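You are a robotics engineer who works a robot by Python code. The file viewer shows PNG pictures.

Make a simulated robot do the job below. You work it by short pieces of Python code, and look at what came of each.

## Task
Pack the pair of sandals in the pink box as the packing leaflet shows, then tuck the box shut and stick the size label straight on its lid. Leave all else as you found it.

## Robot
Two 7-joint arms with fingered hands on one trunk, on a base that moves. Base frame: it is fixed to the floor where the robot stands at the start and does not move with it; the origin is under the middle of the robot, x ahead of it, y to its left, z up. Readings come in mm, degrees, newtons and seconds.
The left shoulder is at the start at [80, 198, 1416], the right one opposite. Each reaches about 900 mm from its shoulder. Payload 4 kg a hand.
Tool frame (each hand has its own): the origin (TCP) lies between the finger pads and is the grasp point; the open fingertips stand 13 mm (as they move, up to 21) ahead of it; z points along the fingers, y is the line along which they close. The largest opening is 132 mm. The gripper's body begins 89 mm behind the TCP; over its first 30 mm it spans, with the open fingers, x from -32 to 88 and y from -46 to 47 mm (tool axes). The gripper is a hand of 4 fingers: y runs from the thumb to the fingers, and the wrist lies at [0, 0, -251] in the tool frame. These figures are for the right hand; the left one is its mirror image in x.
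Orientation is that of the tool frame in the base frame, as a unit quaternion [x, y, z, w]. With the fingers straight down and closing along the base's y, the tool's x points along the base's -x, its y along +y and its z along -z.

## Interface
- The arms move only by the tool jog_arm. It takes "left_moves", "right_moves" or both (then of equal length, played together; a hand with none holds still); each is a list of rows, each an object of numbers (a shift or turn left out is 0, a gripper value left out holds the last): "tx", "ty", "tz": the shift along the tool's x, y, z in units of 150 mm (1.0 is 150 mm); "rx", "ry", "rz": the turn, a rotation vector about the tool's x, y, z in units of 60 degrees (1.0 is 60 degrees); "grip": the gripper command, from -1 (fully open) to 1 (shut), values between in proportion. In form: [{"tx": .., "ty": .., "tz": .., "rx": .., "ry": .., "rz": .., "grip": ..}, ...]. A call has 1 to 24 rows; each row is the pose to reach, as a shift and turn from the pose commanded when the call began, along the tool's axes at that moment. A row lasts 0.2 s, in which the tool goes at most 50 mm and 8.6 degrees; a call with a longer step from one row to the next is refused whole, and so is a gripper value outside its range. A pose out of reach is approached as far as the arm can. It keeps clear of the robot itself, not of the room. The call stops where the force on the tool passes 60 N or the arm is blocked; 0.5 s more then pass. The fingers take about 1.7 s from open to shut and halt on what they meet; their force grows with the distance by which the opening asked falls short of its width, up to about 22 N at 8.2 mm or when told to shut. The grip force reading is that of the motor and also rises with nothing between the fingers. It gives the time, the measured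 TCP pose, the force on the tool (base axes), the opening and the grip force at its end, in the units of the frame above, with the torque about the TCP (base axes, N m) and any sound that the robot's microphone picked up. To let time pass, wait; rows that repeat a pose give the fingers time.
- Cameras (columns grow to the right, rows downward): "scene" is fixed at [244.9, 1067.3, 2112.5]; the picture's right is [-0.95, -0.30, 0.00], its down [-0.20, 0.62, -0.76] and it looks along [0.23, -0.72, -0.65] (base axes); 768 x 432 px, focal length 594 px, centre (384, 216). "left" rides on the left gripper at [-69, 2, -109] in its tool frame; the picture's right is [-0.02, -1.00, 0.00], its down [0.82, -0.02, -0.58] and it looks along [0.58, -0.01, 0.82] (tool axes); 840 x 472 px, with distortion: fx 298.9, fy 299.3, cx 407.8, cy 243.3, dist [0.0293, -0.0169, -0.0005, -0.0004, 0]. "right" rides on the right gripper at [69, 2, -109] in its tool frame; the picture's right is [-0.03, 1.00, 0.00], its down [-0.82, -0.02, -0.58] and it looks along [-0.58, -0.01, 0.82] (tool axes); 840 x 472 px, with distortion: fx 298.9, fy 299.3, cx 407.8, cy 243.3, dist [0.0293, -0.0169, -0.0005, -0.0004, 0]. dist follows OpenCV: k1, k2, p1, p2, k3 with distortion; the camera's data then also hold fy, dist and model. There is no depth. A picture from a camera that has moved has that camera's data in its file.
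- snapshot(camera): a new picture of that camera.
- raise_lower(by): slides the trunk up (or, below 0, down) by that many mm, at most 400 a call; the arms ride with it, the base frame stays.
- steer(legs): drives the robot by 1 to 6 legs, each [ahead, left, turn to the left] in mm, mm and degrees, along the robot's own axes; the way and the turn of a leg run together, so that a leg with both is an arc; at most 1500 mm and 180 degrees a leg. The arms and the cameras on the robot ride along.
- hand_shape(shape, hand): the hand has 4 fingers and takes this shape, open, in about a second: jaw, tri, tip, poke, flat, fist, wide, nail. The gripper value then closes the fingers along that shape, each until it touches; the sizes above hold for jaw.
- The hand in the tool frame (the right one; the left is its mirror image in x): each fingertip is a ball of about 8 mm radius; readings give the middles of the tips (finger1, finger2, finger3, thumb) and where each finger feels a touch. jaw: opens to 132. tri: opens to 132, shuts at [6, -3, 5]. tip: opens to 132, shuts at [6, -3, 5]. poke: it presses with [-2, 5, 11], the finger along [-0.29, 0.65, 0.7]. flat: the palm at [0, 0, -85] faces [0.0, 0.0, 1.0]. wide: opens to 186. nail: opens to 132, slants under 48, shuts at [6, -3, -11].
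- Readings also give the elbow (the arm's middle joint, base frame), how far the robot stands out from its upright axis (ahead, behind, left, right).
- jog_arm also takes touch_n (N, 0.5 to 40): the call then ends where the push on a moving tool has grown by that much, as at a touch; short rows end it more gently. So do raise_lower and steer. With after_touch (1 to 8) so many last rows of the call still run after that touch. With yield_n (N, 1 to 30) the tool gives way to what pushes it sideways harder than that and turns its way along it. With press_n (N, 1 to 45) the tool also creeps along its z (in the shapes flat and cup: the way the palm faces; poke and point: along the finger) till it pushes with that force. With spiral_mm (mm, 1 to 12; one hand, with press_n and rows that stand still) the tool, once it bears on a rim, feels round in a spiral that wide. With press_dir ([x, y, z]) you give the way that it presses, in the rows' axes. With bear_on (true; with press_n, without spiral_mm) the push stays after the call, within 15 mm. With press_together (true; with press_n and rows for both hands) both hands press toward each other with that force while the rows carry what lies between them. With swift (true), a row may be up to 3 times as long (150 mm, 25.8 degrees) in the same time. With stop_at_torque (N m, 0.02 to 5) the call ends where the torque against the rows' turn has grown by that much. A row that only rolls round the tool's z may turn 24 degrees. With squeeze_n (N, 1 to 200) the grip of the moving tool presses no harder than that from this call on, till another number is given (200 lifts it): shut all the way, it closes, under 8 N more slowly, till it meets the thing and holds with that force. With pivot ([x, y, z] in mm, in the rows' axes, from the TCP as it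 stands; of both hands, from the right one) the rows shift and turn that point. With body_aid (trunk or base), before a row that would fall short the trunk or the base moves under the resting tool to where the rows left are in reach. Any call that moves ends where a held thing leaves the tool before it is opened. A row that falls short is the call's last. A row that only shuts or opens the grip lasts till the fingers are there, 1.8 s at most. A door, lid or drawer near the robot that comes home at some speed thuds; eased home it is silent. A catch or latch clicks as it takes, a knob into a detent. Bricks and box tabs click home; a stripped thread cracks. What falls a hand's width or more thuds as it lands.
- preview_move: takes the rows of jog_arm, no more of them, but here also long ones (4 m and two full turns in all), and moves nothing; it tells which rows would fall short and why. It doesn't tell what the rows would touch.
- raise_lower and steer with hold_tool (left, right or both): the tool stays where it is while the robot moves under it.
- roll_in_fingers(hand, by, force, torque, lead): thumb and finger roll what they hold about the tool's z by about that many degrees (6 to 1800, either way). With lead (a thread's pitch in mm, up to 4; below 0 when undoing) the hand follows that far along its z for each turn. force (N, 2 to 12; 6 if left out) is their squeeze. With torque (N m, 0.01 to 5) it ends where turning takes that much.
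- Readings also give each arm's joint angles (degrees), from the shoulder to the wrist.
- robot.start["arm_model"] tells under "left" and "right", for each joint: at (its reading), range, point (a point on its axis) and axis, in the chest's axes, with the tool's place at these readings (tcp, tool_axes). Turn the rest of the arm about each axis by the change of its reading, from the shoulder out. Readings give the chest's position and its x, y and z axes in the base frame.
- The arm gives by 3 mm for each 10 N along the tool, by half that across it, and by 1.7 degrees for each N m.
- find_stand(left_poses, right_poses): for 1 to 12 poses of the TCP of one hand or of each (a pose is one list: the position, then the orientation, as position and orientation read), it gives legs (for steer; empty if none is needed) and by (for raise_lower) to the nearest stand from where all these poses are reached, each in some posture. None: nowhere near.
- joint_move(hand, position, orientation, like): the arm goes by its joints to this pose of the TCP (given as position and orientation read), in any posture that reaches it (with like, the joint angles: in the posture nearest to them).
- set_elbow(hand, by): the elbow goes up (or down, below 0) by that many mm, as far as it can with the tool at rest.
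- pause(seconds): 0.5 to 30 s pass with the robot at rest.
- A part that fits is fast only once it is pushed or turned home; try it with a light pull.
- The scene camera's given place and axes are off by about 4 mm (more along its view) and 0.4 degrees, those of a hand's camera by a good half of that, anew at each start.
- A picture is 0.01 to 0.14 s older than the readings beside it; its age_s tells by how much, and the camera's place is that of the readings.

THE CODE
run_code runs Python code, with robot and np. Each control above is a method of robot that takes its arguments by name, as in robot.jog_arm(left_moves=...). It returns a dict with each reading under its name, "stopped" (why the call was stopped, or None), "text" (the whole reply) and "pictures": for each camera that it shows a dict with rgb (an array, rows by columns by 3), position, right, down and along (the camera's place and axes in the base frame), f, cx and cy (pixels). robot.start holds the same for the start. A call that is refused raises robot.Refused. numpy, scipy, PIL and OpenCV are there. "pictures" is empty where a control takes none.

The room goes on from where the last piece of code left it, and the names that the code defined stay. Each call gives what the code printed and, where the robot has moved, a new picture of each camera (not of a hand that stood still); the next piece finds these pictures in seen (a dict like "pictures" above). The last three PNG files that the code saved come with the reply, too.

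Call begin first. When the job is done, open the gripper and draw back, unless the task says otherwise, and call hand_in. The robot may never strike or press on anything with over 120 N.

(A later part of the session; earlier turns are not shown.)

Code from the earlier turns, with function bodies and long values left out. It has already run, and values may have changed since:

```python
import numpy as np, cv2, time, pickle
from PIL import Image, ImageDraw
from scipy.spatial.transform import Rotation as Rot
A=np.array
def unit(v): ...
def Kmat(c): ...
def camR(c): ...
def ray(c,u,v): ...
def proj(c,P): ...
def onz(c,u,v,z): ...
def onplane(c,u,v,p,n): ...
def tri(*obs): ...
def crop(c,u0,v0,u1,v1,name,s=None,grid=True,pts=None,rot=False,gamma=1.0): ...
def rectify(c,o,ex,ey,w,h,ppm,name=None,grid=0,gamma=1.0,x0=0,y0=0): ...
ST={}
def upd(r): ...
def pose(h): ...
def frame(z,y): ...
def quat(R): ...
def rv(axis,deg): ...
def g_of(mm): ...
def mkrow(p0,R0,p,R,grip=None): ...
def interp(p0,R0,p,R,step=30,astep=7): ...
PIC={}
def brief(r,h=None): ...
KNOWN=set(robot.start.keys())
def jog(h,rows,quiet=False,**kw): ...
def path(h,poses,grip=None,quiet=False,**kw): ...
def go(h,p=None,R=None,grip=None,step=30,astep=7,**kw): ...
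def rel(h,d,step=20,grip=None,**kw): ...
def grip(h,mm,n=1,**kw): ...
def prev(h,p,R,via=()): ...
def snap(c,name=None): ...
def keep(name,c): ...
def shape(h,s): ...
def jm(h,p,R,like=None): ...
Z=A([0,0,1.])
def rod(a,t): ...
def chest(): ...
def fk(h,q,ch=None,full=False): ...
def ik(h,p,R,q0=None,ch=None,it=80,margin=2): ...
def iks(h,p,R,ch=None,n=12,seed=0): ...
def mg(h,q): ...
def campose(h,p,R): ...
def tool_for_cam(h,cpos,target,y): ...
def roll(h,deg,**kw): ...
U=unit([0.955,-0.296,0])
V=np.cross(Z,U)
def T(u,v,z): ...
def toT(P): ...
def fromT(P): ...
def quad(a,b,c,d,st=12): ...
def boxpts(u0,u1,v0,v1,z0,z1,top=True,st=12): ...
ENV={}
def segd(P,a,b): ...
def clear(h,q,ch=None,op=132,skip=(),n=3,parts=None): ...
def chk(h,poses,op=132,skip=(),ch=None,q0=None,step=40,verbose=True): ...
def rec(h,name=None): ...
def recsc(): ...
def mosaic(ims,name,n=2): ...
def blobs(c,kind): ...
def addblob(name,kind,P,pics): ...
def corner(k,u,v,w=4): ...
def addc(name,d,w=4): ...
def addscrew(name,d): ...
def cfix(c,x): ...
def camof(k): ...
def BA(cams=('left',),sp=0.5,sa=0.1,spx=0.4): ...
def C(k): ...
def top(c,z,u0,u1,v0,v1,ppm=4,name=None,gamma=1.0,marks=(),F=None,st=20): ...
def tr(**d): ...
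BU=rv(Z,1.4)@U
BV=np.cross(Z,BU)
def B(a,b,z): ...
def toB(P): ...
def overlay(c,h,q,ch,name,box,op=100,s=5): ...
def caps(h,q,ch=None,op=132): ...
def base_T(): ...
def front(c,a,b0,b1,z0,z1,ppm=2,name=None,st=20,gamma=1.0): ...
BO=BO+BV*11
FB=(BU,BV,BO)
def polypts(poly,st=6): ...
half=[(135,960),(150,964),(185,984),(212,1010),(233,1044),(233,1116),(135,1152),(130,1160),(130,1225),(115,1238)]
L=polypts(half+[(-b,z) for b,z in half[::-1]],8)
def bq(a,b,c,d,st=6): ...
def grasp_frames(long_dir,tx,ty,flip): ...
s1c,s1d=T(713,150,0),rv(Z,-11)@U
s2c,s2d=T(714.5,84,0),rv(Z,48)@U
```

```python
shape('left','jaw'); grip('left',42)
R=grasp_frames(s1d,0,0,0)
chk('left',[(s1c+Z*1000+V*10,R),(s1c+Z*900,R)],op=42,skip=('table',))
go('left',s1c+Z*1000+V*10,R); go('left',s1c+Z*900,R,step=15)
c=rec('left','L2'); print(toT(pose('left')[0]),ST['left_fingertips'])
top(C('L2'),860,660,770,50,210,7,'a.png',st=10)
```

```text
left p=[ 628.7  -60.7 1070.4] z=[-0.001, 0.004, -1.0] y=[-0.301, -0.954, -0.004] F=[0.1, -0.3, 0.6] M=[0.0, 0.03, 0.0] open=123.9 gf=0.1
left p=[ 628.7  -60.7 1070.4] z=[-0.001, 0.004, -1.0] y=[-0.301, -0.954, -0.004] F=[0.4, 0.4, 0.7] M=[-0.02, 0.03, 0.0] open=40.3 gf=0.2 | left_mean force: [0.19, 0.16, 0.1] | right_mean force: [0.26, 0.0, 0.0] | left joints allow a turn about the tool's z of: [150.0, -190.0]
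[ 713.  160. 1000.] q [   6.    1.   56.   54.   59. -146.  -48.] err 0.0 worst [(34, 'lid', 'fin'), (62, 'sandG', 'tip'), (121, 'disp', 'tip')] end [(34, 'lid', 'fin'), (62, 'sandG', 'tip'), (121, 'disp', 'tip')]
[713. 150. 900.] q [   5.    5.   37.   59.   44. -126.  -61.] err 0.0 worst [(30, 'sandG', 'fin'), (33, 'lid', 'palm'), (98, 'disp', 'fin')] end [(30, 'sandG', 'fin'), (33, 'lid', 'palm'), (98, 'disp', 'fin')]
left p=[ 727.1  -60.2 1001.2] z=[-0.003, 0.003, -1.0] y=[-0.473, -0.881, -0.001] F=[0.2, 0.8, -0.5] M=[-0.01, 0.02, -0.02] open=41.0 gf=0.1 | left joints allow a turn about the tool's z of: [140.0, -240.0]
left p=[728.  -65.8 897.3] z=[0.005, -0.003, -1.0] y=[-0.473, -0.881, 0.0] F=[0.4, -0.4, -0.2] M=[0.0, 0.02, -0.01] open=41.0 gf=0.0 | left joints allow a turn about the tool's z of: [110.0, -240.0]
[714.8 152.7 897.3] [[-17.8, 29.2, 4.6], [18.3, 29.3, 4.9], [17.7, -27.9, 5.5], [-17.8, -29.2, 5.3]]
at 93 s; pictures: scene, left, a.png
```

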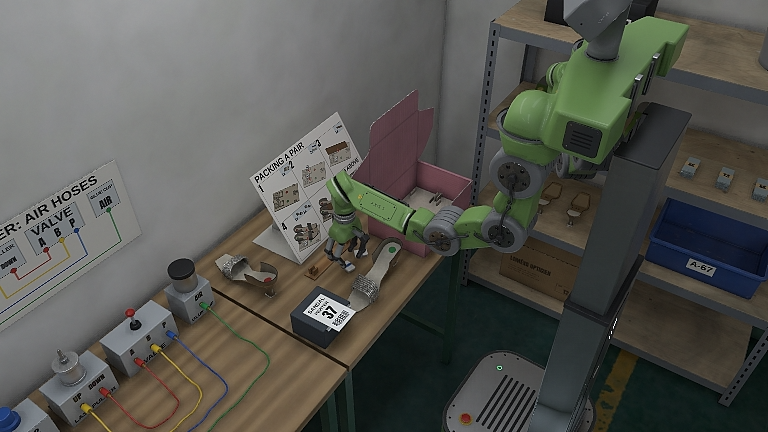

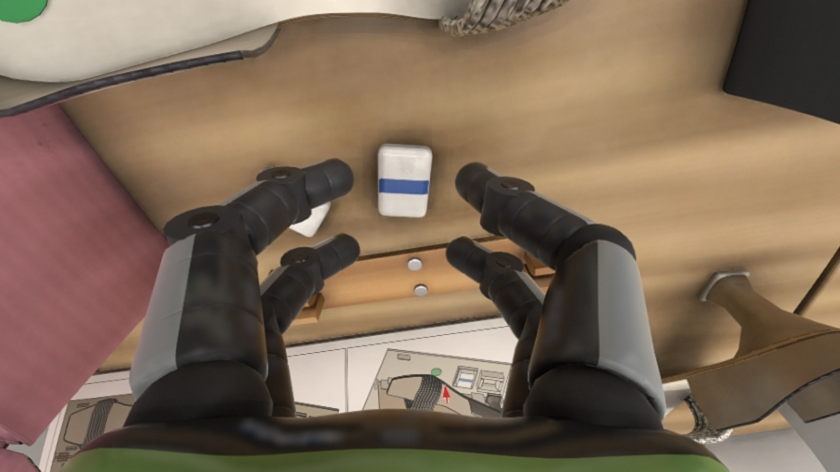

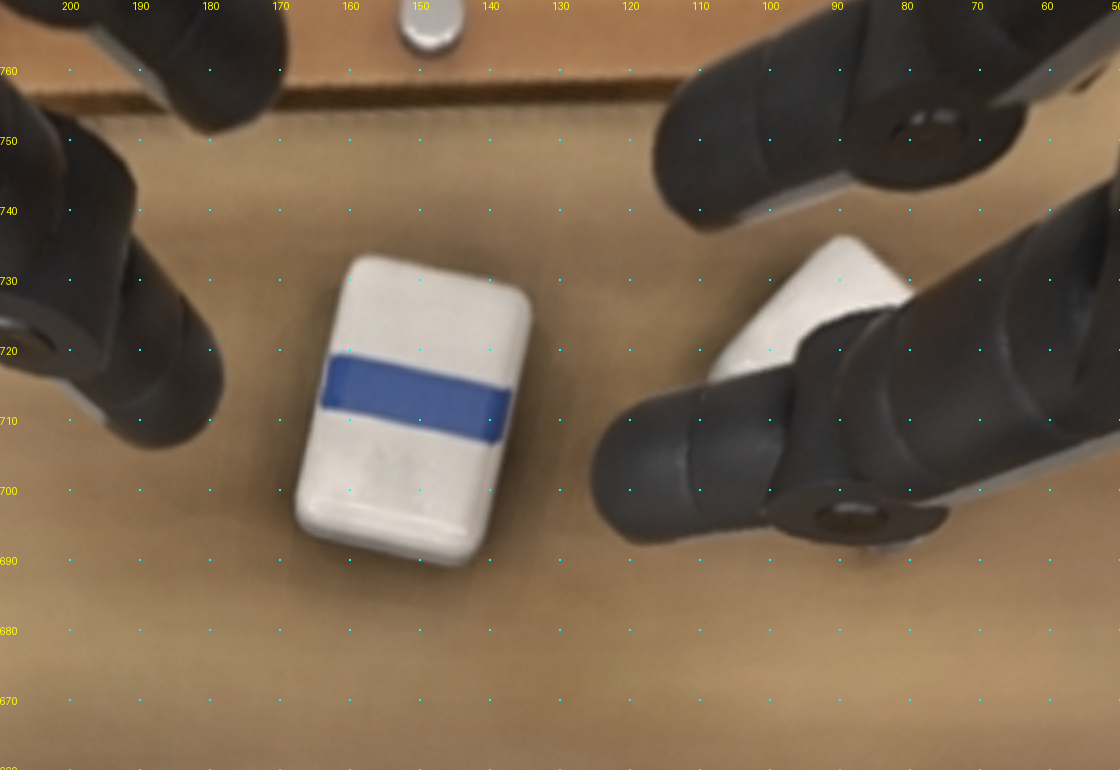

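```python
def fine(h,p,R=None,tol=0.9,n=3,quiet=False,**kw):
    for i in range(n):
        p0,R0=pose(h); RR=R0 if R is None else R
        if np.linalg.norm(A(p)-p0)<tol and np.degrees(Rot.from_matrix(R0.T@RR).magnitude())<0.45: break
        r=go(h,p,RR,step=10,quiet=True,**kw)
        if r['stopped']: brief(r,h); break
    if not quiet: print(h,'at T',toT(pose(h)[0]),'B',toB(pose(h)[0]),'F',ST[h+'_ft_force'])
s1c=T(713,150.5,0)
fine('left',s1c+Z*875,R)
r=rel('left',[0,0,-16],step=2,touch_n=2.5); print(toT(pose('left')[0])); print(r['text'])
```

```text
left at T [714.1 150.9 874.9] B [ 66.9 304.6 874.9] F [-0.4, 0.0, 0.5]
STOPPED: stopped in row 8 (left hand): the force on the tool changed by as much as was asked; the commanded pose now lies on the row's line, as far along as the tool got | left p=[727.5 -66.7 863.5] z=[0.002, -0.007, -1.0] y=[-0.473, -0.881, 0.005] F=[0.3, 0.3, 1.1] M=[0.0, -0.02, -0.01] open=42.1 gf=0.0 | left joints allow a turn about the tool's z of: [100.0, -250.0] | stopped in row 8 (left hand): the force on the tool changed by as much as was asked; the commanded pose now lies on the row's line, as far along as the tool got
[714.6 151.7 863.5]
t: 96.8
left_position: [727.5, -66.7, 863.5]
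left_orientation: [0.97, -0.244, 0.002, 0.003]
left_ft_force: [0.3, 0.3, 1.1]
left_moment: [0.0, -0.02, -0.01]
left_opening: 42.1
left_grip_force: 0.0
left_shape: jaw
left_fingertips: [[-17.8, 29.2, 4.6], [18.3, 29.3, 4.9], [17.9, -29.2, 4.7], [-18.3, -29.4, 4.8]]
left_joint angles: [4.8, 4.3, 39.0, 50.2, 38.0, -114.2, -67.8]
left_elbow: [428.0, 0.8, 1133.1]
right_position: [233.6, -604.5, 1032.2]
right_orientation: [0.266, 0.964, -0.001, -0.001]
right_ft_force: [-0.7, -0.1, -0.6]
right_moment: [-0.03, 0.0, 0.02]
right_opening: 131.6
right_grip_force: 0.1
right_shape: jaw
right_fingertips: [[18.3, 73.9, 5.7], [-17.5, 73.3, 4.7], [-18.7, -73.9, 4.4], [17.4, -73.9, 6.8]]
right_joint angles: [56.5, -56.1, 89.6, 82.0, 113.8, 155.0, -19.3]
right_elbow: [150.7, -322.7, 1185.2]
left joints allow a turn about the tool's z of: [100.0, -250.0]
trunk travel left (down, up): [-809.0, 31.0]
robot x, y, heading: [144.5, -129.0, -17.6]
stands out: [600.0, 275.0, 305.0, 514.0]
chest position: [142.4, -128.4, 1399.0]
chest axes: [[0.9535, -0.3013, -0.0017], [0.3013, 0.9535, 0.0], [0.0016, -0.0005, 1.0]]
stopped in row 8 (left hand): the force on the tool changed by as much as was asked; the commanded pose now lies on the row's line, as far along as the tool got
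at 97 s; pictures: scene, left
```

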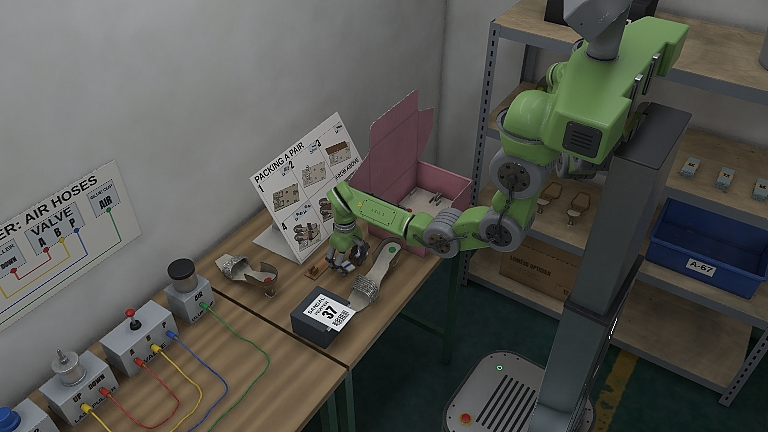

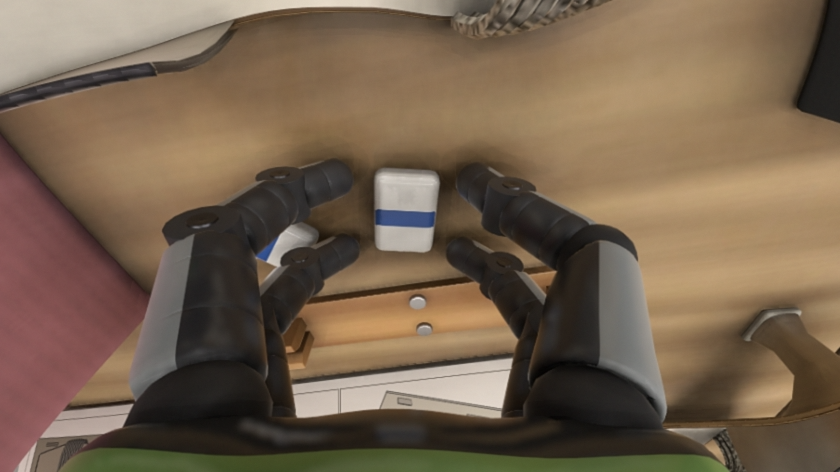

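```python
jog('left',[dict(tz=-0.7/150)],quiet=True)
r=jog('left',[dict(grip=g_of(14))],squeeze_n=6); print(ST['left_fingertips'])
a=rec('left')
rel('left',[0,0,40],step=8)
b=rec('left','L3'); print(ST['left_fingertips'])
mosaic([cv2.resize(x['rgb'][120:300,290:520],None,fx=3,fy=3,interpolation=cv2.INTER_CUBIC) for x in(a,b)],'a.png')
```

```text
left p=[727.1 -66.5 863.7] z=[0.002, -0.007, -1.0] y=[-0.473, -0.881, 0.005] F=[0.4, -0.5, 0.2] M=[0.0, 0.0, 0.01] open=25.4 gf=6.1 | left_mean force: [0.0, -0.01, 0.23] | left_touch: [[-18.0, 13.9, 5.3], [18.2, 14.1, 4.5], [18.7, -14.0, 5.5], [-18.3, -14.6, 4.9]] | right_mean force: [0.02, 0.14, 0.04] | left joints allow a turn about the tool's z of: [100.0, -250.0]
[[-17.7, 19.7, 5.1], [17.8, 20.6, 4.8], [18.0, -19.6, 5.1], [-17.6, -19.3, 5.1]]
left p=[727.4 -66.3 906.4] z=[0.002, -0.007, -1.0] y=[-0.473, -0.881, 0.005] F=[0.1, 0.1, -0.1] M=[-0.03, -0.03, 0.04] open=25.4 gf=6.0 | left_touch: [[-17.3, 14.0, 5.1], [18.7, 13.6, 5.7], [18.1, -14.0, 5.4], [-17.8, -14.0, 5.0]] | left joints allow a turn about the tool's z of: [110.0, -240.0]
[[-17.7, 19.7, 5.1], [17.8, 20.6, 4.8], [18.0, -19.6, 5.1], [-17.6, -19.3, 5.1]]
at 100 s; pictures: scene, left, a.png
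```

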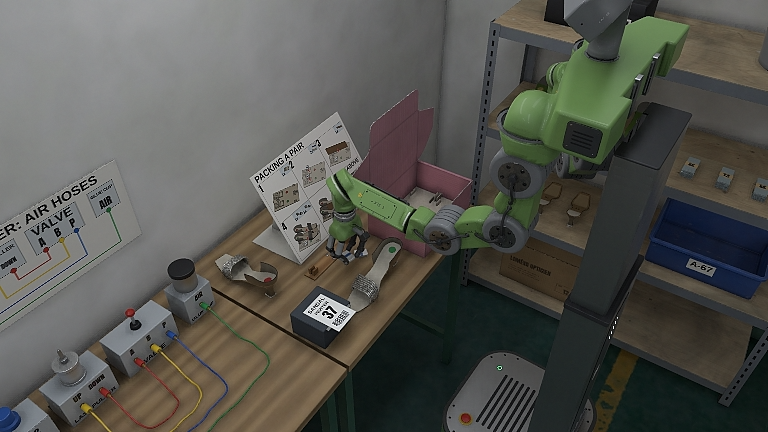

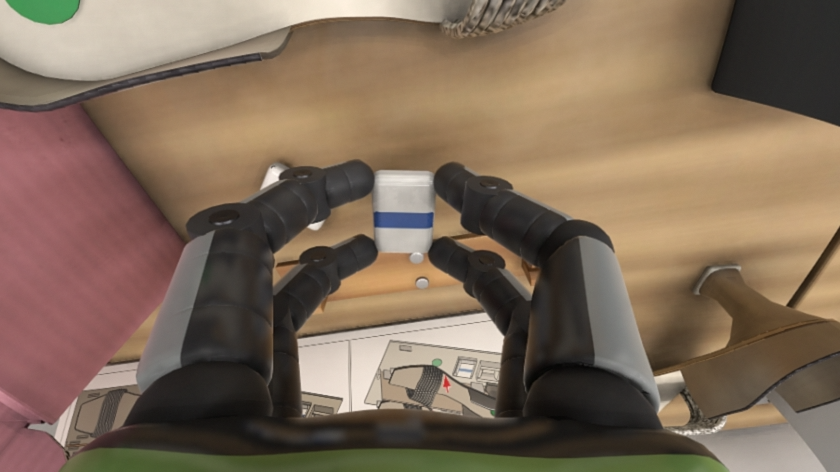

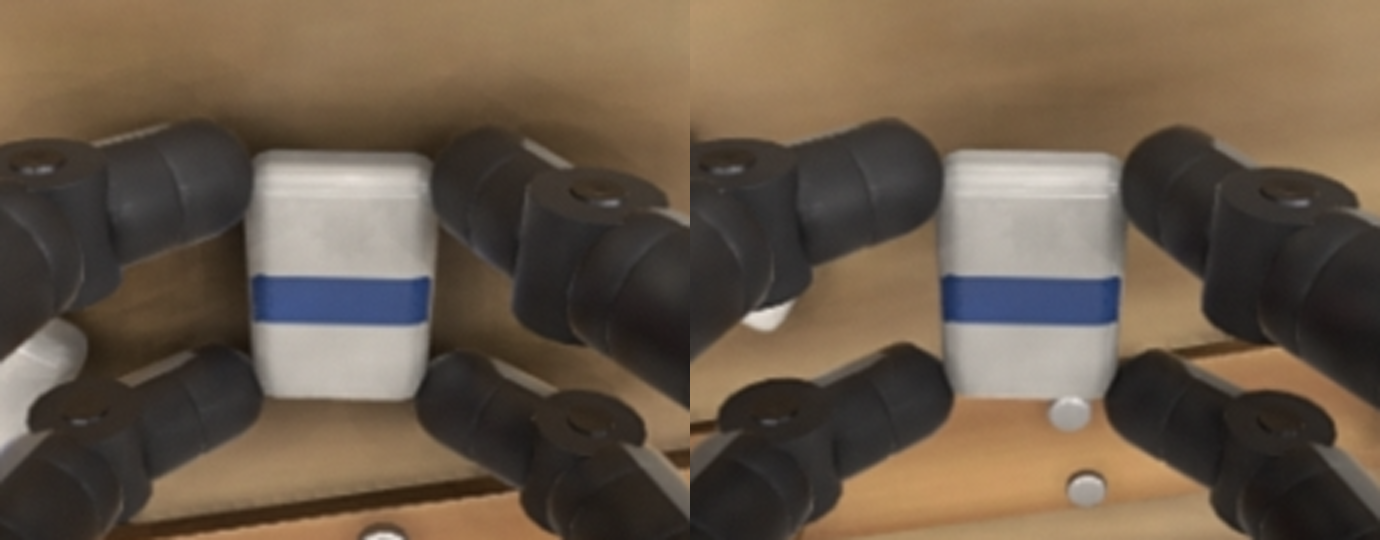

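```python
Rb=frame(-Z+np.tan(np.radians(4.5))*BU,-BV)
W=[(T(690,160,1010),pose('left')[1]),(B(10,200,1010),Rb),(B(20,50,1010),Rb),(B(42,50,960),Rb),(B(50,50,905),Rb),(B(50,50,875),Rb)]
chk('left',W,op=28,skip=('table',));
```

```text
[ 690.  160. 1010.] q [   6.   -8.   68.   52.   59. -146.  -48.] err 0.0 worst [(32, 'sandG', 'tip'), (36, 'lid', 'palm'), (105, 'disp', 'fin')] end [(51, 'lid', 'palm'), (61, 'sandG', 'tip'), (132, 'disp', 'tip')]
[ 659.8   44.9 1010. ] q [ -10.  -21.   75.   59.   53. -140.  -25.] err 0.0 worst [(42, 'lid', 'palm'), (55, 'sandG', 'tip'), (107, 'box', 'tip')] end [(46, 'box', 'tip'), (53, 'lid', 'knob'), (53, 'sandG', 'tip')]
[ 673.5 -104.8 1010. ] q [ -29.   -3.   68.   44.   47. -134.  -11.] err 0.0 worst [(36, 'box', 'tip'), (49, 'lid', 'knob'), (53, 'sandG', 'tip')] end [(42, 'lid', 'knob'), (69, 'box', 'tip'), (124, 'sandG', 'tip')]
[ 695.5 -104.3  960. ] q [ -27.    3.   56.   44.   41. -123.  -19.] err 0.0 worst [(20, 'lid', 'knob'), (31, 'box', 'tip'), (105, 'sandG', 'fin')] end [(20, 'lid', 'knob'), (31, 'box', 'tip'), (105, 'sandG', 'fin')]
[ 703.5 -104.1  905. ] q [ -27.    7.   46.   43.   34. -112.  -25.] err 0.0 worst [(12, 'lid', 'knob'), (20, 'box', 'fin'), (98, 'sandG', 'fin')] end [(12, 'lid', 'knob'), (20, 'box', 'fin'), (98, 'sandG', 'fin')]
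[ 703.5 -104.1  875. ] q [ -27.    9.   41.   41.   32. -106.  -28.] err 0.0 worst [(12, 'lid', 'knob'), (20, 'box', 'fin'), (98, 'sandG', 'fin')] end [(12, 'lid', 'knob'), (20, 'box', 'fin'), (98, 'sandG', 'fin')]
at 100 s; pictures: none, as the robot has not moved
```

```python
def seq(h,W,step=20,**kw):
    for p,R in W:
        r=go(h,p,R,step=step,quiet=True,**kw)
        if r['stopped']: brief(r,h); return r
        extra={k:r[k] for k in r if k not in KNOWN and 'joints allow' not in k and 'touch' not in k and 'mean force' not in k}
        if extra: print(extra)
    brief(r,h); return r
seq('left',W[:3]); seq('left',W[3:5],step=10,touch_n=5)
fine('left',*W[4])
c=rec('left','L4')
top(C('L4'),855.5,-20,110,-30,130,7,'a.png',F=FB,st=10,marks=[[(30.5,36),(70.5,36),(70.5,64),(30.5,64)]])
# sachet centre in tool frame
p,R=pose('left'); print(R.T@(onplane(C('L4'),404,220,p+R@[0,0,3],R[:,2])-p))
```

```text
left p=[ 613.2 -298.2 1010.8] z=[0.076, -0.017, -0.997] y=[-0.275, -0.961, -0.005] F=[0.3, 0.1, 0.1] M=[0.01, 0.01, 0.05] open=25.4 gf=5.4 | left_touch: [[-18.5, 13.8, 4.1], [18.7, 13.9, 5.4], [17.3, -14.0, 5.0], [-18.3, -14.6, 4.7]] | left joints allow a turn about the tool's z of: [180.0, -190.0]
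left p=[ 640.7 -311.   906. ] z=[0.078, -0.021, -0.997] y=[-0.273, -0.962, -0.001] F=[0.0, -0.4, -1.0] M=[-0.03, 0.01, 0.02] open=25.2 gf=6.4 | left_touch: [[-17.8, 13.8, 5.0], [18.4, 14.3, 4.4], [18.2, -13.4, 4.5], [-18.1, -15.0, 4.8]] | left joints allow a turn about the tool's z of: [150.0, -200.0]
left at T [ 703.4 -103.7  905.6] B [ 50.   50.4 905.6] F [0.2, 0.3, -0.6]
[-2.2  1.   3. ]
at 112 s; pictures: scene, left, a.png
```

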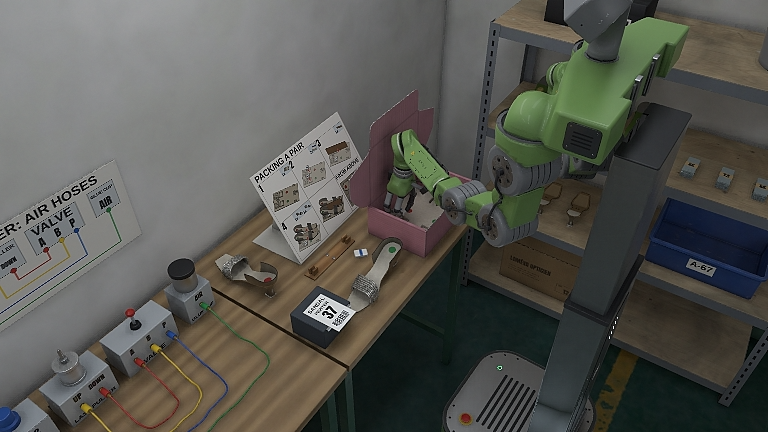

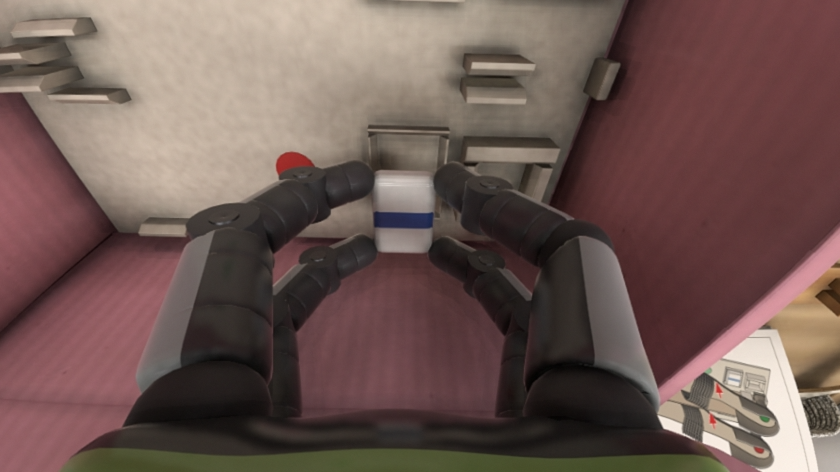

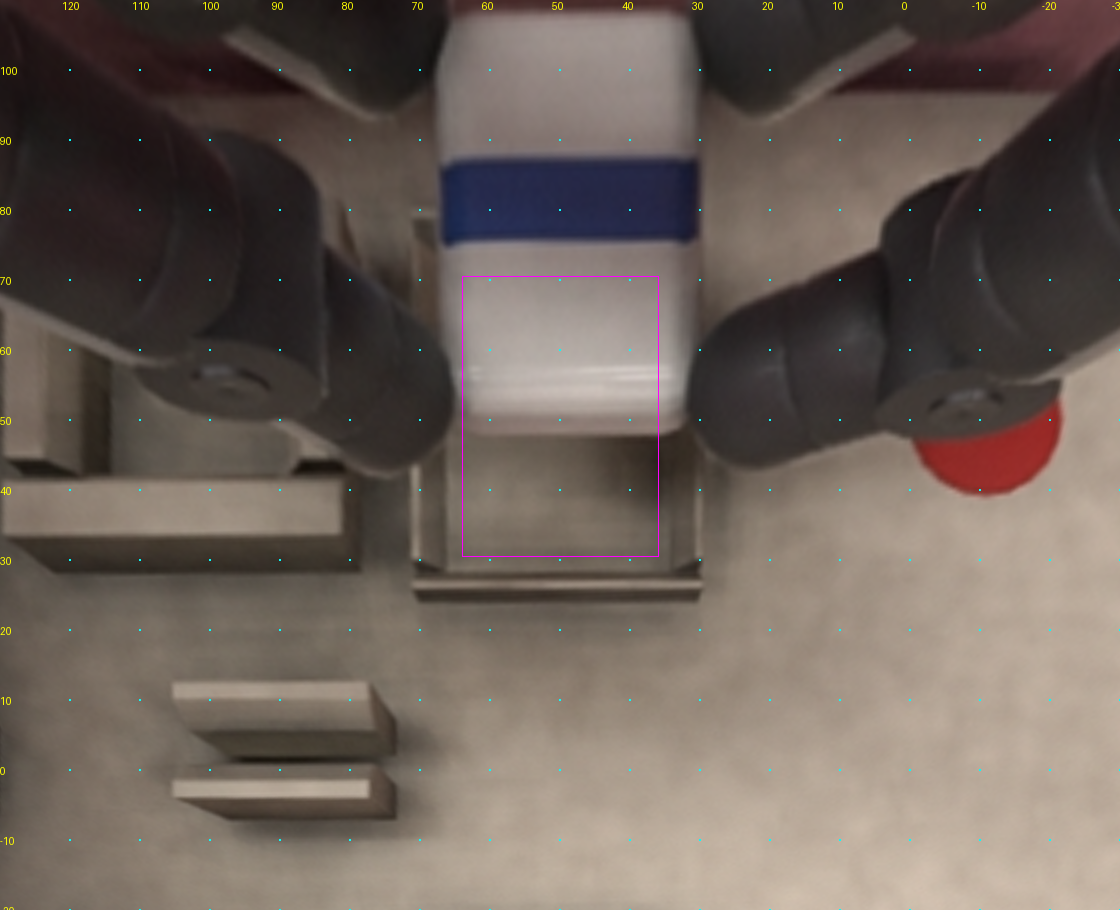

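```python
fine('left',B(50.7,50.8,885),Rb)
r=rel('left',[0,0,-17],step=1.5,touch_n=2); print(toB(pose('left')[0]))
c=rec('left'); crop(c,290,120,530,300,'a.png',s=5)
```

```text
left at T [ 704.2 -103.4  884.6] B [ 50.7  50.7 884.6] F [-0.7, -0.7, 0.4]
STOPPED: stopped in row 8 (left hand): the force on the tool changed by as much as was asked; the commanded pose now lies on the row's line, as far along as the tool got | left p=[ 642.1 -307.5  877.8] z=[0.076, -0.021, -0.997] y=[-0.273, -0.962, -0.001] F=[0.2, 1.3, 0.6] M=[0.04, 0.01, 0.03] open=25.4 gf=6.2 | left_touch: [[-18.2, 14.7, 4.6], [18.1, 13.8, 5.0], [18.2, -14.0, 5.2], [-18.8, -13.6, 5.7]] | left joints allow a turn about the tool's z of: [150.0, -200.0] | stopped in row 8 (left hand): the force on the tool changed by as much as was asked; the commanded pose now lies on the row's line, as far along as the tool got
[ 50.9  50.4 877.8]
at 116 s; pictures: scene, left, a.png
```

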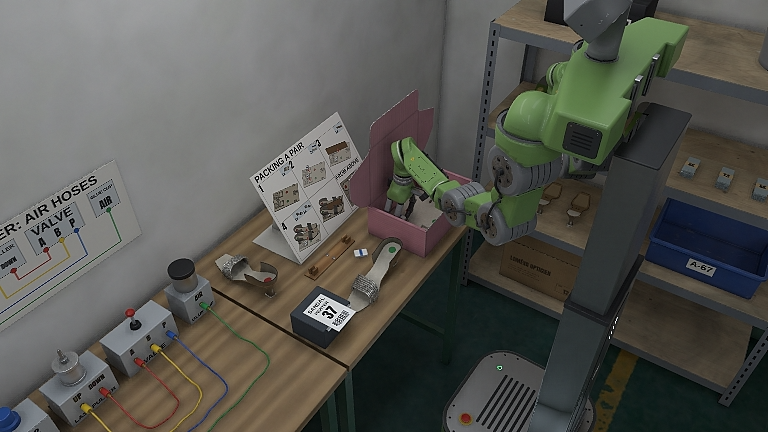

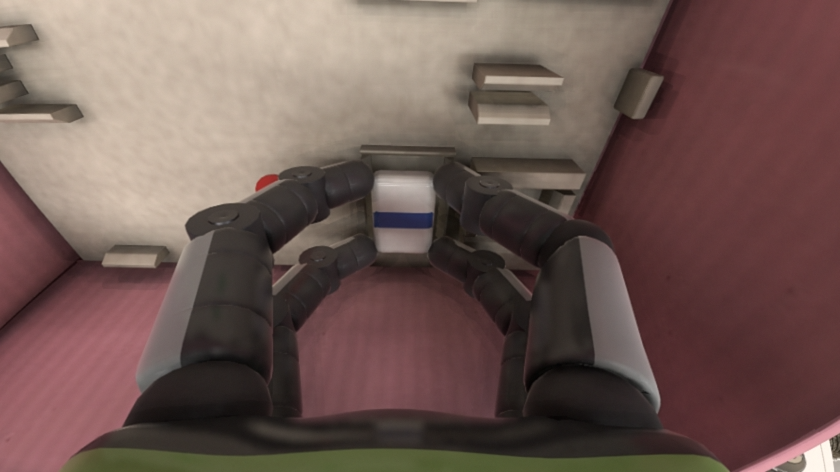

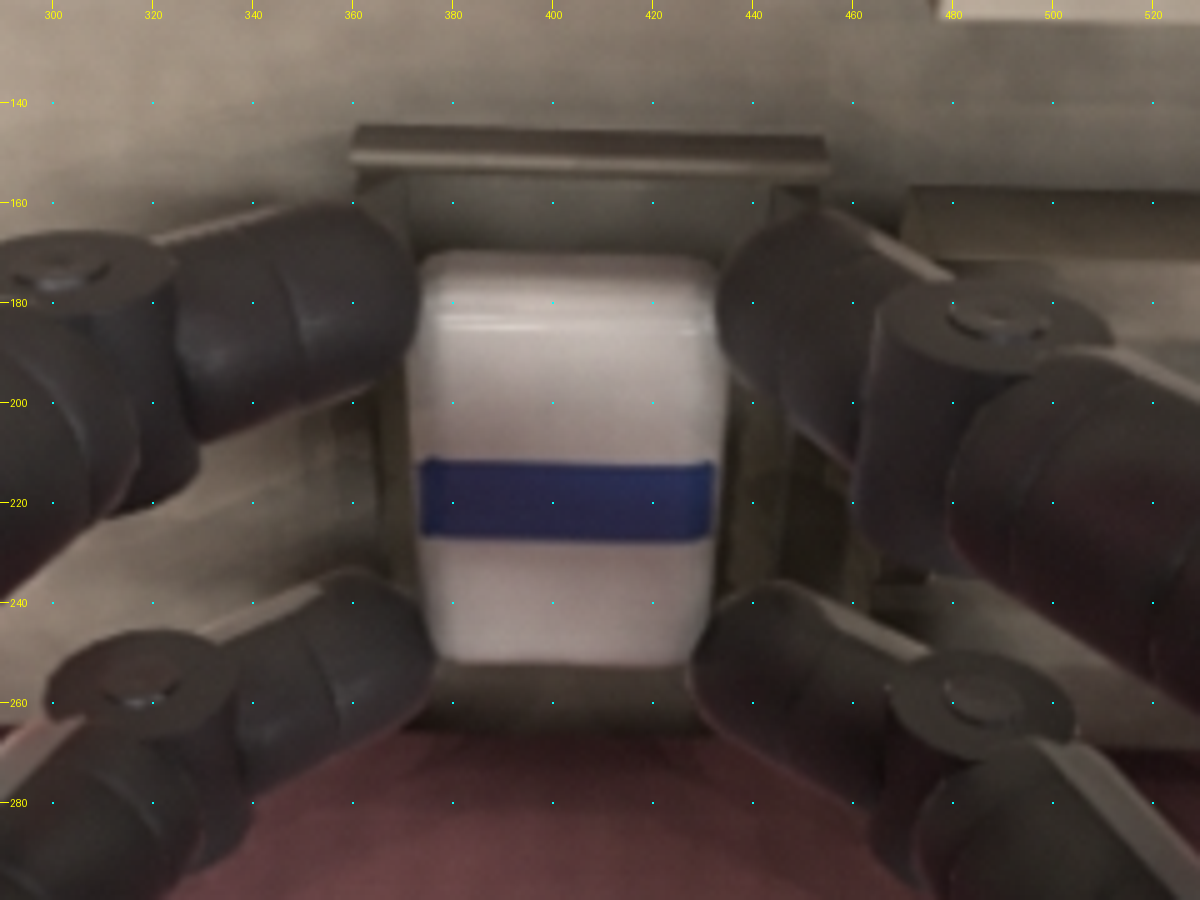

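```python
rel('left',BV*0.7-BU*0.8+Z*1.5)
grip('left',34); 
rel('left',[0,0,30],step=8)
c=rec('left','L5'); top(C(c),864,-20,110,-30,130,7,'a.png',F=FB,st=10)
```

```text
left p=[ 641.7 -307.1  878.5] z=[0.078, -0.021, -0.997] y=[-0.273, -0.962, -0.001] F=[0.1, 0.0, -0.9] M=[0.03, 0.03, -0.01] open=25.4 gf=6.0 | left_touch: [[-18.3, 15.4, 5.9], [18.2, 14.1, 3.9], [17.6, -13.8, 4.9], [-18.8, -13.0, 5.2]] | left joints allow a turn about the tool's z of: [150.0, -200.0]
left p=[ 641.7 -307.3  878.5] z=[0.078, -0.021, -0.997] y=[-0.273, -0.962, -0.001] F=[-0.8, -0.1, 0.6] M=[0.0, -0.02, 0.03] open=32.8 gf=0.1 | left_mean force: [-0.09, -0.2, 0.28] | left_touch: [None, None, None, [-19.2, -32.0, 6.4]] | right_mean force: [-0.03, 0.16, 0.09] | left joints allow a turn about the tool's z of: [150.0, -200.0]
left p=[ 642.5 -304.9  907.6] z=[0.078, -0.021, -0.997] y=[-0.273, -0.962, -0.001] F=[-0.5, 0.0, 0.1] M=[0.03, -0.01, 0.0] open=33.8 gf=0.1 | left joints allow a turn about the tool's z of: [150.0, -200.0]
at 119 s; pictures: scene, left, a.png
```

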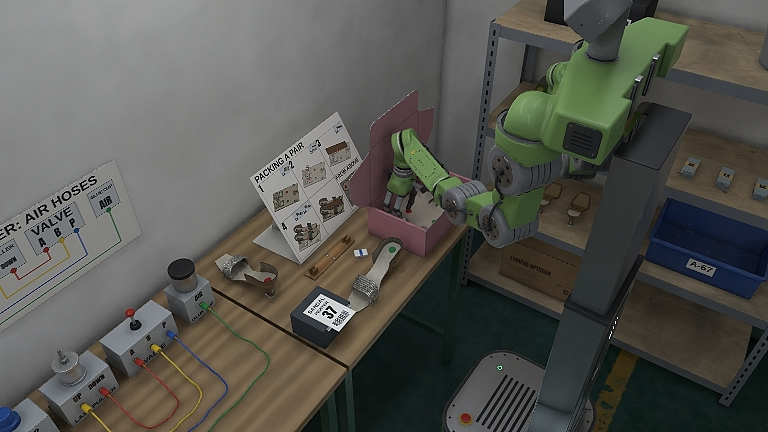

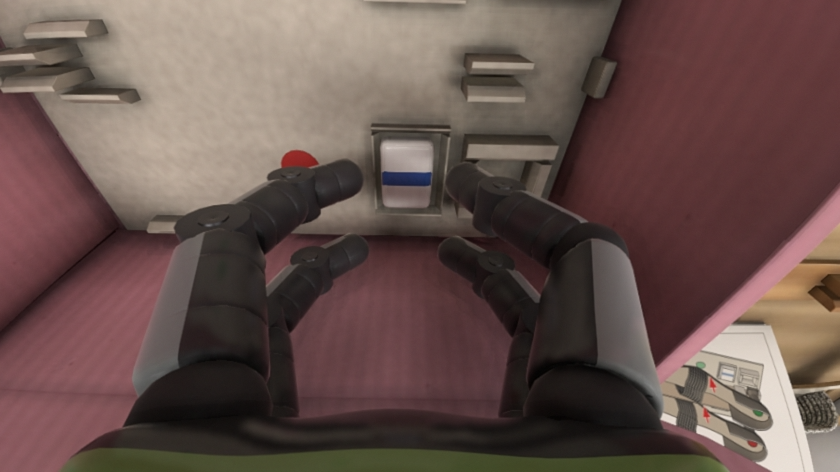

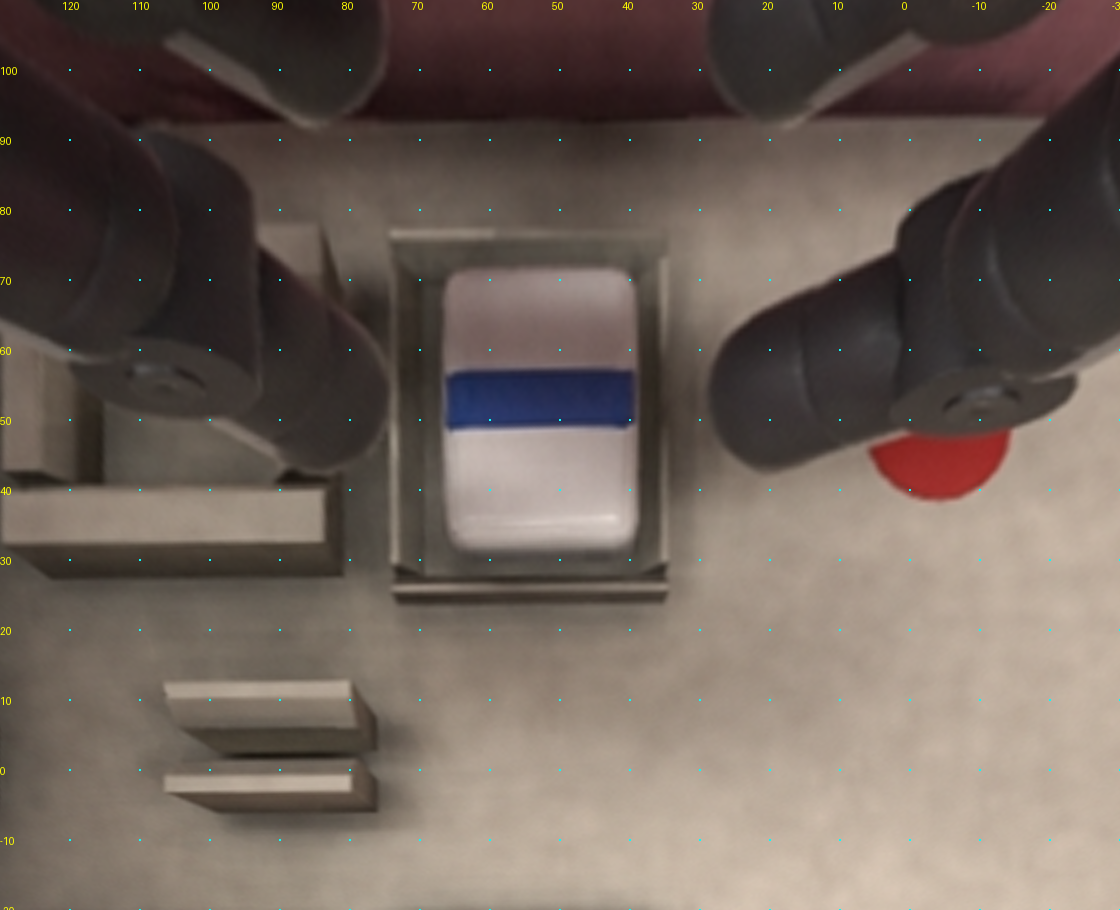

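```python
def setbox(da,db,dth=0):
    global BO,BU,BV,FB
    old={k:toB(ENV[k]) for k in('lid','box') if k in ENV}
    BO=BO+BU*da+BV*db; BU=rv(Z,dth)@BU; BV=np.cross(Z,BU); FB=(BU,BV,BO)
    for k,P in old.items(): ENV[k]=BO+P@np.stack([BU,BV,Z])
    print('box at',toT(BO),np.degrees(np.arctan2(BU@V,BU@U)))
setbox(0,4)
R2=grasp_frames(s2d,-3.5,6,0)
Rv=grasp_frames(U,0,0,0)
W=[(B(40,46,960),Rb),(B(15,50,1015),Rb),(T(680,150,1015),Rv),(T(700,150,930),R2),(T(700,120,885),R2),(s2c+Z*885,R2),(s2c+Z*866,R2)]
chk('left',W,op=42,skip=('table',),step=15);
```

```text
box at [ 654.6 -151.3    0. ] 1.3999999999999968
[ 693.5 -104.3  960. ] q [ -27.    1.   60.   41.   40. -122.  -20.] err 0.1 worst [(14, 'lid', 'knob'), (23, 'box', 'fin'), (92, 'sandG', 'fin')] end [(22, 'lid', 'knob'), (33, 'box', 'tip'), (101, 'sandG', 'fin')]
[ 668.4 -100.9 1015. ] q [ -28.   -6.   73.   42.   47. -133.  -11.] err 0.1 worst [(27, 'lid', 'knob'), (38, 'box', 'tip'), (105, 'sandG', 'fin')] end [(47, 'lid', 'knob'), (68, 'box', 'tip'), (117, 'sandG', 'tip')]
[ 680.  150. 1015.] q [   5.  -12.   76.   47.   57. -144.  -38.] err 0.3 worst [(33, 'lid', 'knob'), (42, 'box', 'tip'), (59, 'sandG', 'tip')] end [(45, 'lid', 'fin'), (61, 'sandG', 'tip'), (126, 'box', 'tip')]
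[700. 150. 930.] q [   4.  -14.   64.   51.   37. -116.   -7.] err 0.0 worst [(15, 'sandG', 'tip'), (41, 'lid', 'palm'), (101, 'box', 'fin')] end [(15, 'sandG', 'tip'), (41, 'lid', 'palm'), (101, 'box', 'fin')]
[700. 120. 885.] q [  -0.  -12.   58.   49.   32. -108.   -7.] err 0.2 worst [(-5, 'sandG', 'fin'), (32, 'lid', 'palm'), (54, 'box', 'cam')] end [(-5, 'sandG', 'fin'), (32, 'lid', 'palm'), (54, 'box', 'cam')]
[714.5  84.  885. ] q [  -5.   -8.   56.   46.   31. -107.   -3.] err 0.2 worst [(0, 'sandG', 'fin'), (22, 'lid', 'palm'), (44, 'box', 'cam')] end [(3, 'lid', 'palm'), (12, 'sandG', 'fin'), (25, 'box', 'cam')]
[714.5  84.  866. ] q [  -5.   -6.   53.   45.   30. -103.   -5.] err 0.1 worst [(6, 'lid', 'palm'), (11, 'sandG', 'fin'), (18, 'box', 'cam')] end [(8, 'lid', 'palm'), (11, 'sandG', 'fin'), (13, 'box', 'cam')]
at 119 s; pictures: none, as the robot has not moved
```

```python
R2=grasp_frames(s2d,-4.5,6,0)
W=[(B(40,46,960),Rb),(B(15,50,1015),Rb),(T(680,150,1015),Rv),(T(722,165,1000),R2),(T(724,155,900),R2),(T(724,140,877),R2),(T(719,100,877),R2),(s2c+Z*877,R2),(s2c+Z*866,R2)]
chk('left',W,op=40,skip=('table',),step=10);
```

```text
[ 693.5 -104.3  960. ] q [ -27.    1.   60.   40.   40. -122.  -20.] err 0.1 worst [(13, 'lid', 'knob'), (22, 'box', 'fin'), (92, 'sandG', 'fin')] end [(22, 'lid', 'knob'), (33, 'box', 'tip'), (102, 'sandG', 'fin')]
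[ 668.4 -100.9 1015. ] q [ -28.   -6.   73.   42.   47. -133.  -11.] err 0.1 worst [(26, 'lid', 'knob'), (36, 'box', 'tip'), (104, 'sandG', 'fin')] end [(47, 'lid', 'knob'), (69, 'box', 'tip'), (117, 'sandG', 'tip')]
[ 680.  150. 1015.] q [   5.  -12.   76.   47.   57. -144.  -38.] err 0.1 worst [(33, 'lid', 'knob'), (43, 'box', 'tip'), (60, 'sandG', 'tip')] end [(45, 'lid', 'fin'), (61, 'sandG', 'tip'), (127, 'box', 'tip')]
[ 722.  165. 1000.] q [   6.   -9.   72.   45.   44. -126.   -4.] err 0.0 worst [(32, 'lid', 'fin'), (73, 'sandG', 'tip'), (119, 'disp', 'tip')] end [(32, 'lid', 'fin'), (73, 'sandG', 'tip'), (119, 'disp', 'tip')]
[724. 155. 900.] q [   5.   -7.   57.   46.   34. -108.  -12.] err 0.1 worst [(23, 'sandG', 'fin'), (36, 'lid', 'palm'), (84, 'leaf', 'tip')] end [(23, 'sandG', 'fin'), (36, 'lid', 'palm'), (84, 'leaf', 'tip')]
[724. 140. 877.] q [   3.   -6.   54.   45.   31. -103.  -12.] err 0.1 worst [(17, 'sandG', 'fin'), (28, 'lid', 'wr'), (71, 'box', 'cam')] end [(17, 'sandG', 'fin'), (28, 'lid', 'wr'), (71, 'box', 'cam')]
[719. 100. 877.] q [  -2.   -7.   55.   45.   31. -104.   -7.] err 0.1 worst [(11, 'lid', 'palm'), (15, 'sandG', 'fin'), (34, 'box', 'cam')] end [(11, 'lid', 'palm'), (15, 'sandG', 'fin'), (34, 'box', 'cam')]
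[714.5  84.  877. ] q [  -5.   -8.   56.   46.   31. -104.   -5.] err 0.1 worst [(7, 'lid', 'palm'), (11, 'sandG', 'fin'), (20, 'box', 'cam')] end [(7, 'lid', 'palm'), (11, 'sandG', 'fin'), (20, 'box', 'cam')]
[714.5  84.  866. ] q [  -5.   -7.   54.   45.   30. -102.   -6.] err 0.1 worst [(9, 'lid', 'palm'), (10, 'sandG', 'fin'), (17, 'box', 'cam')] end [(10, 'lid', 'palm'), (10, 'sandG', 'fin'), (15, 'box', 'cam')]
at 119 s; pictures: none, as the robot has not moved
```

```python
seq('left',W[:3],step=15); grip('left',41)
seq('left',[W[3],W[4]],step=15)
seq('left',[(T(724,140,882),R2),(T(719,100,882),R2),(s2c+Z*881,R2)],step=8,touch_n=3)
c=rec('left'); top(C(c),860,660,770,20,150,7,'a.png',st=10); print(toT(pose('left')[0]))
```

```text
left p=[ 695.4  -59.1 1014.1] z=[0.004, -0.001, -1.0] y=[-0.295, -0.956, -0.001] F=[-0.5, 0.1, 0.2] M=[0.02, 0.0, -0.02] open=34.3 gf=0.0 | left joints allow a turn about the tool's z of: [150.0, -220.0]
left p=[ 695.5  -59.2 1014.2] z=[0.004, -0.001, -1.0] y=[-0.295, -0.956, -0.001] F=[0.4, 0.7, 0.1] M=[-0.01, 0.01, 0.01] open=41.3 gf=0.1 | left_mean force: [-0.13, 0.08, -0.01] | right_mean force: [-0.06, -0.08, -0.12] | left joints allow a turn about the tool's z of: [150.0, -220.0]
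left p=[738.2 -66.1 900.8] z=[0.13, -0.014, -0.991] y=[0.502, -0.862, 0.078] F=[-0.4, 0.9, 0.6] M=[-0.03, 0.03, -0.01] open=41.8 gf=0.1 | left joints allow a turn about the tool's z of: [160.0, -190.0]
left p=[ 708.  -129.7  882.2] z=[0.134, -0.015, -0.991] y=[0.503, -0.86, 0.081] F=[-0.7, -1.6, 1.0] M=[-0.02, 0.0, 0.01] open=41.8 gf=0.1 | left joints allow a turn about the tool's z of: [170.0, -180.0]
[714.7  85.7 882.2]
at 135 s; pictures: scene, left, a.png
```

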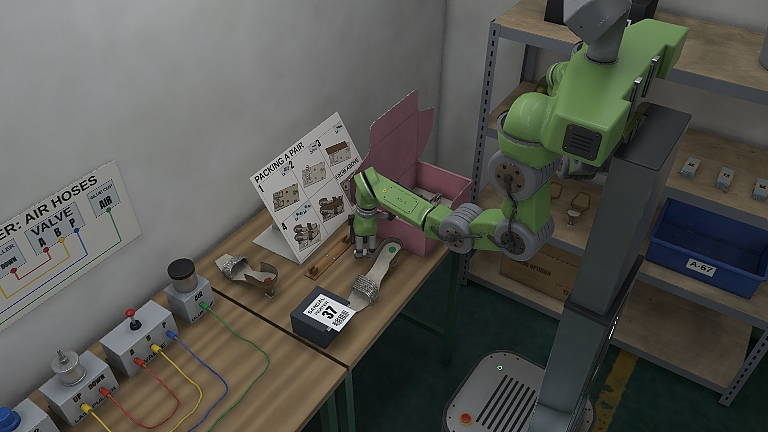

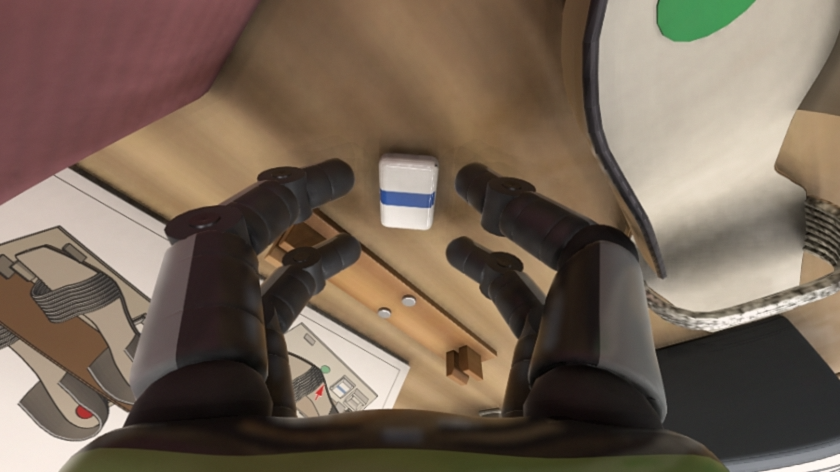

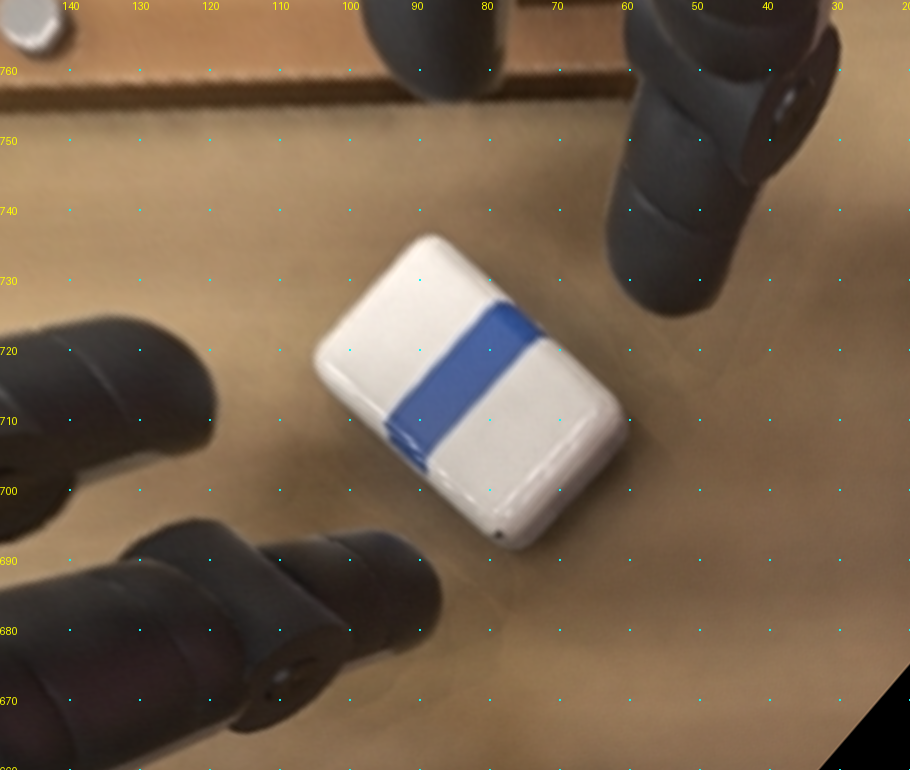

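```python
fine('left',T(715,83,0)+s2d*2+Z*876,R2)
r=rel('left',[0,0,-14],step=1.5,touch_n=2.5); print(toT(pose('left')[0]))
rel('left',[0,0,0.7],quiet=True)
r=jog('left',[dict(grip=g_of(14))],squeeze_n=5); print(ST['left_fingertips'])
c=rec('left'); crop(c,290,120,530,300,'a.png',s=4)
```

```text
left at T [716.3  85.3 876.8] B [ 67.4 235.  876.8] F [0.2, -0.6, 0.7]
STOPPED: stopped in row 8 (left hand): the force on the tool changed by as much as was asked; the commanded pose now lies on the row's line, as far along as the tool got | left p=[ 708.8 -131.8  869. ] z=[0.134, -0.013, -0.991] y=[0.503, -0.861, 0.079] F=[0.1, 0.0, 1.0] M=[0.04, 0.03, -0.02] open=39.8 gf=0.0 | left_touch: [None, None, None, [-23.1, -31.0, 14.5]] | left joints allow a turn about the tool's z of: [170.0, -180.0] | stopped in row 8 (left hand): the force on the tool changed by as much as was asked; the commanded pose now lies on the row's line, as far along as the tool got
[716.  84. 869.]
left p=[ 710.1 -131.3  869.8] z=[0.134, -0.015, -0.991] y=[0.503, -0.86, 0.081] F=[0.4, 0.6, 2.0] M=[0.04, -0.07, 0.01] open=24.3 gf=5.5 | left_mean force: [-0.06, 0.34, 0.95] | left_touch: [[-19.0, 14.2, 6.8], [17.8, 14.1, 12.6], [18.3, -14.0, 9.8], [-18.8, -13.0, 5.0]] | right_mean force: [0.35, 0.08, -0.12] | left joints allow a turn about the tool's z of: [170.0, -180.0]
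[[-18.2, 20.3, 5.4], [17.1, 16.3, 4.2], [17.9, -16.9, 3.9], [-18.4, -19.6, 5.2]]
at 141 s; pictures: scene, left, a.png
```

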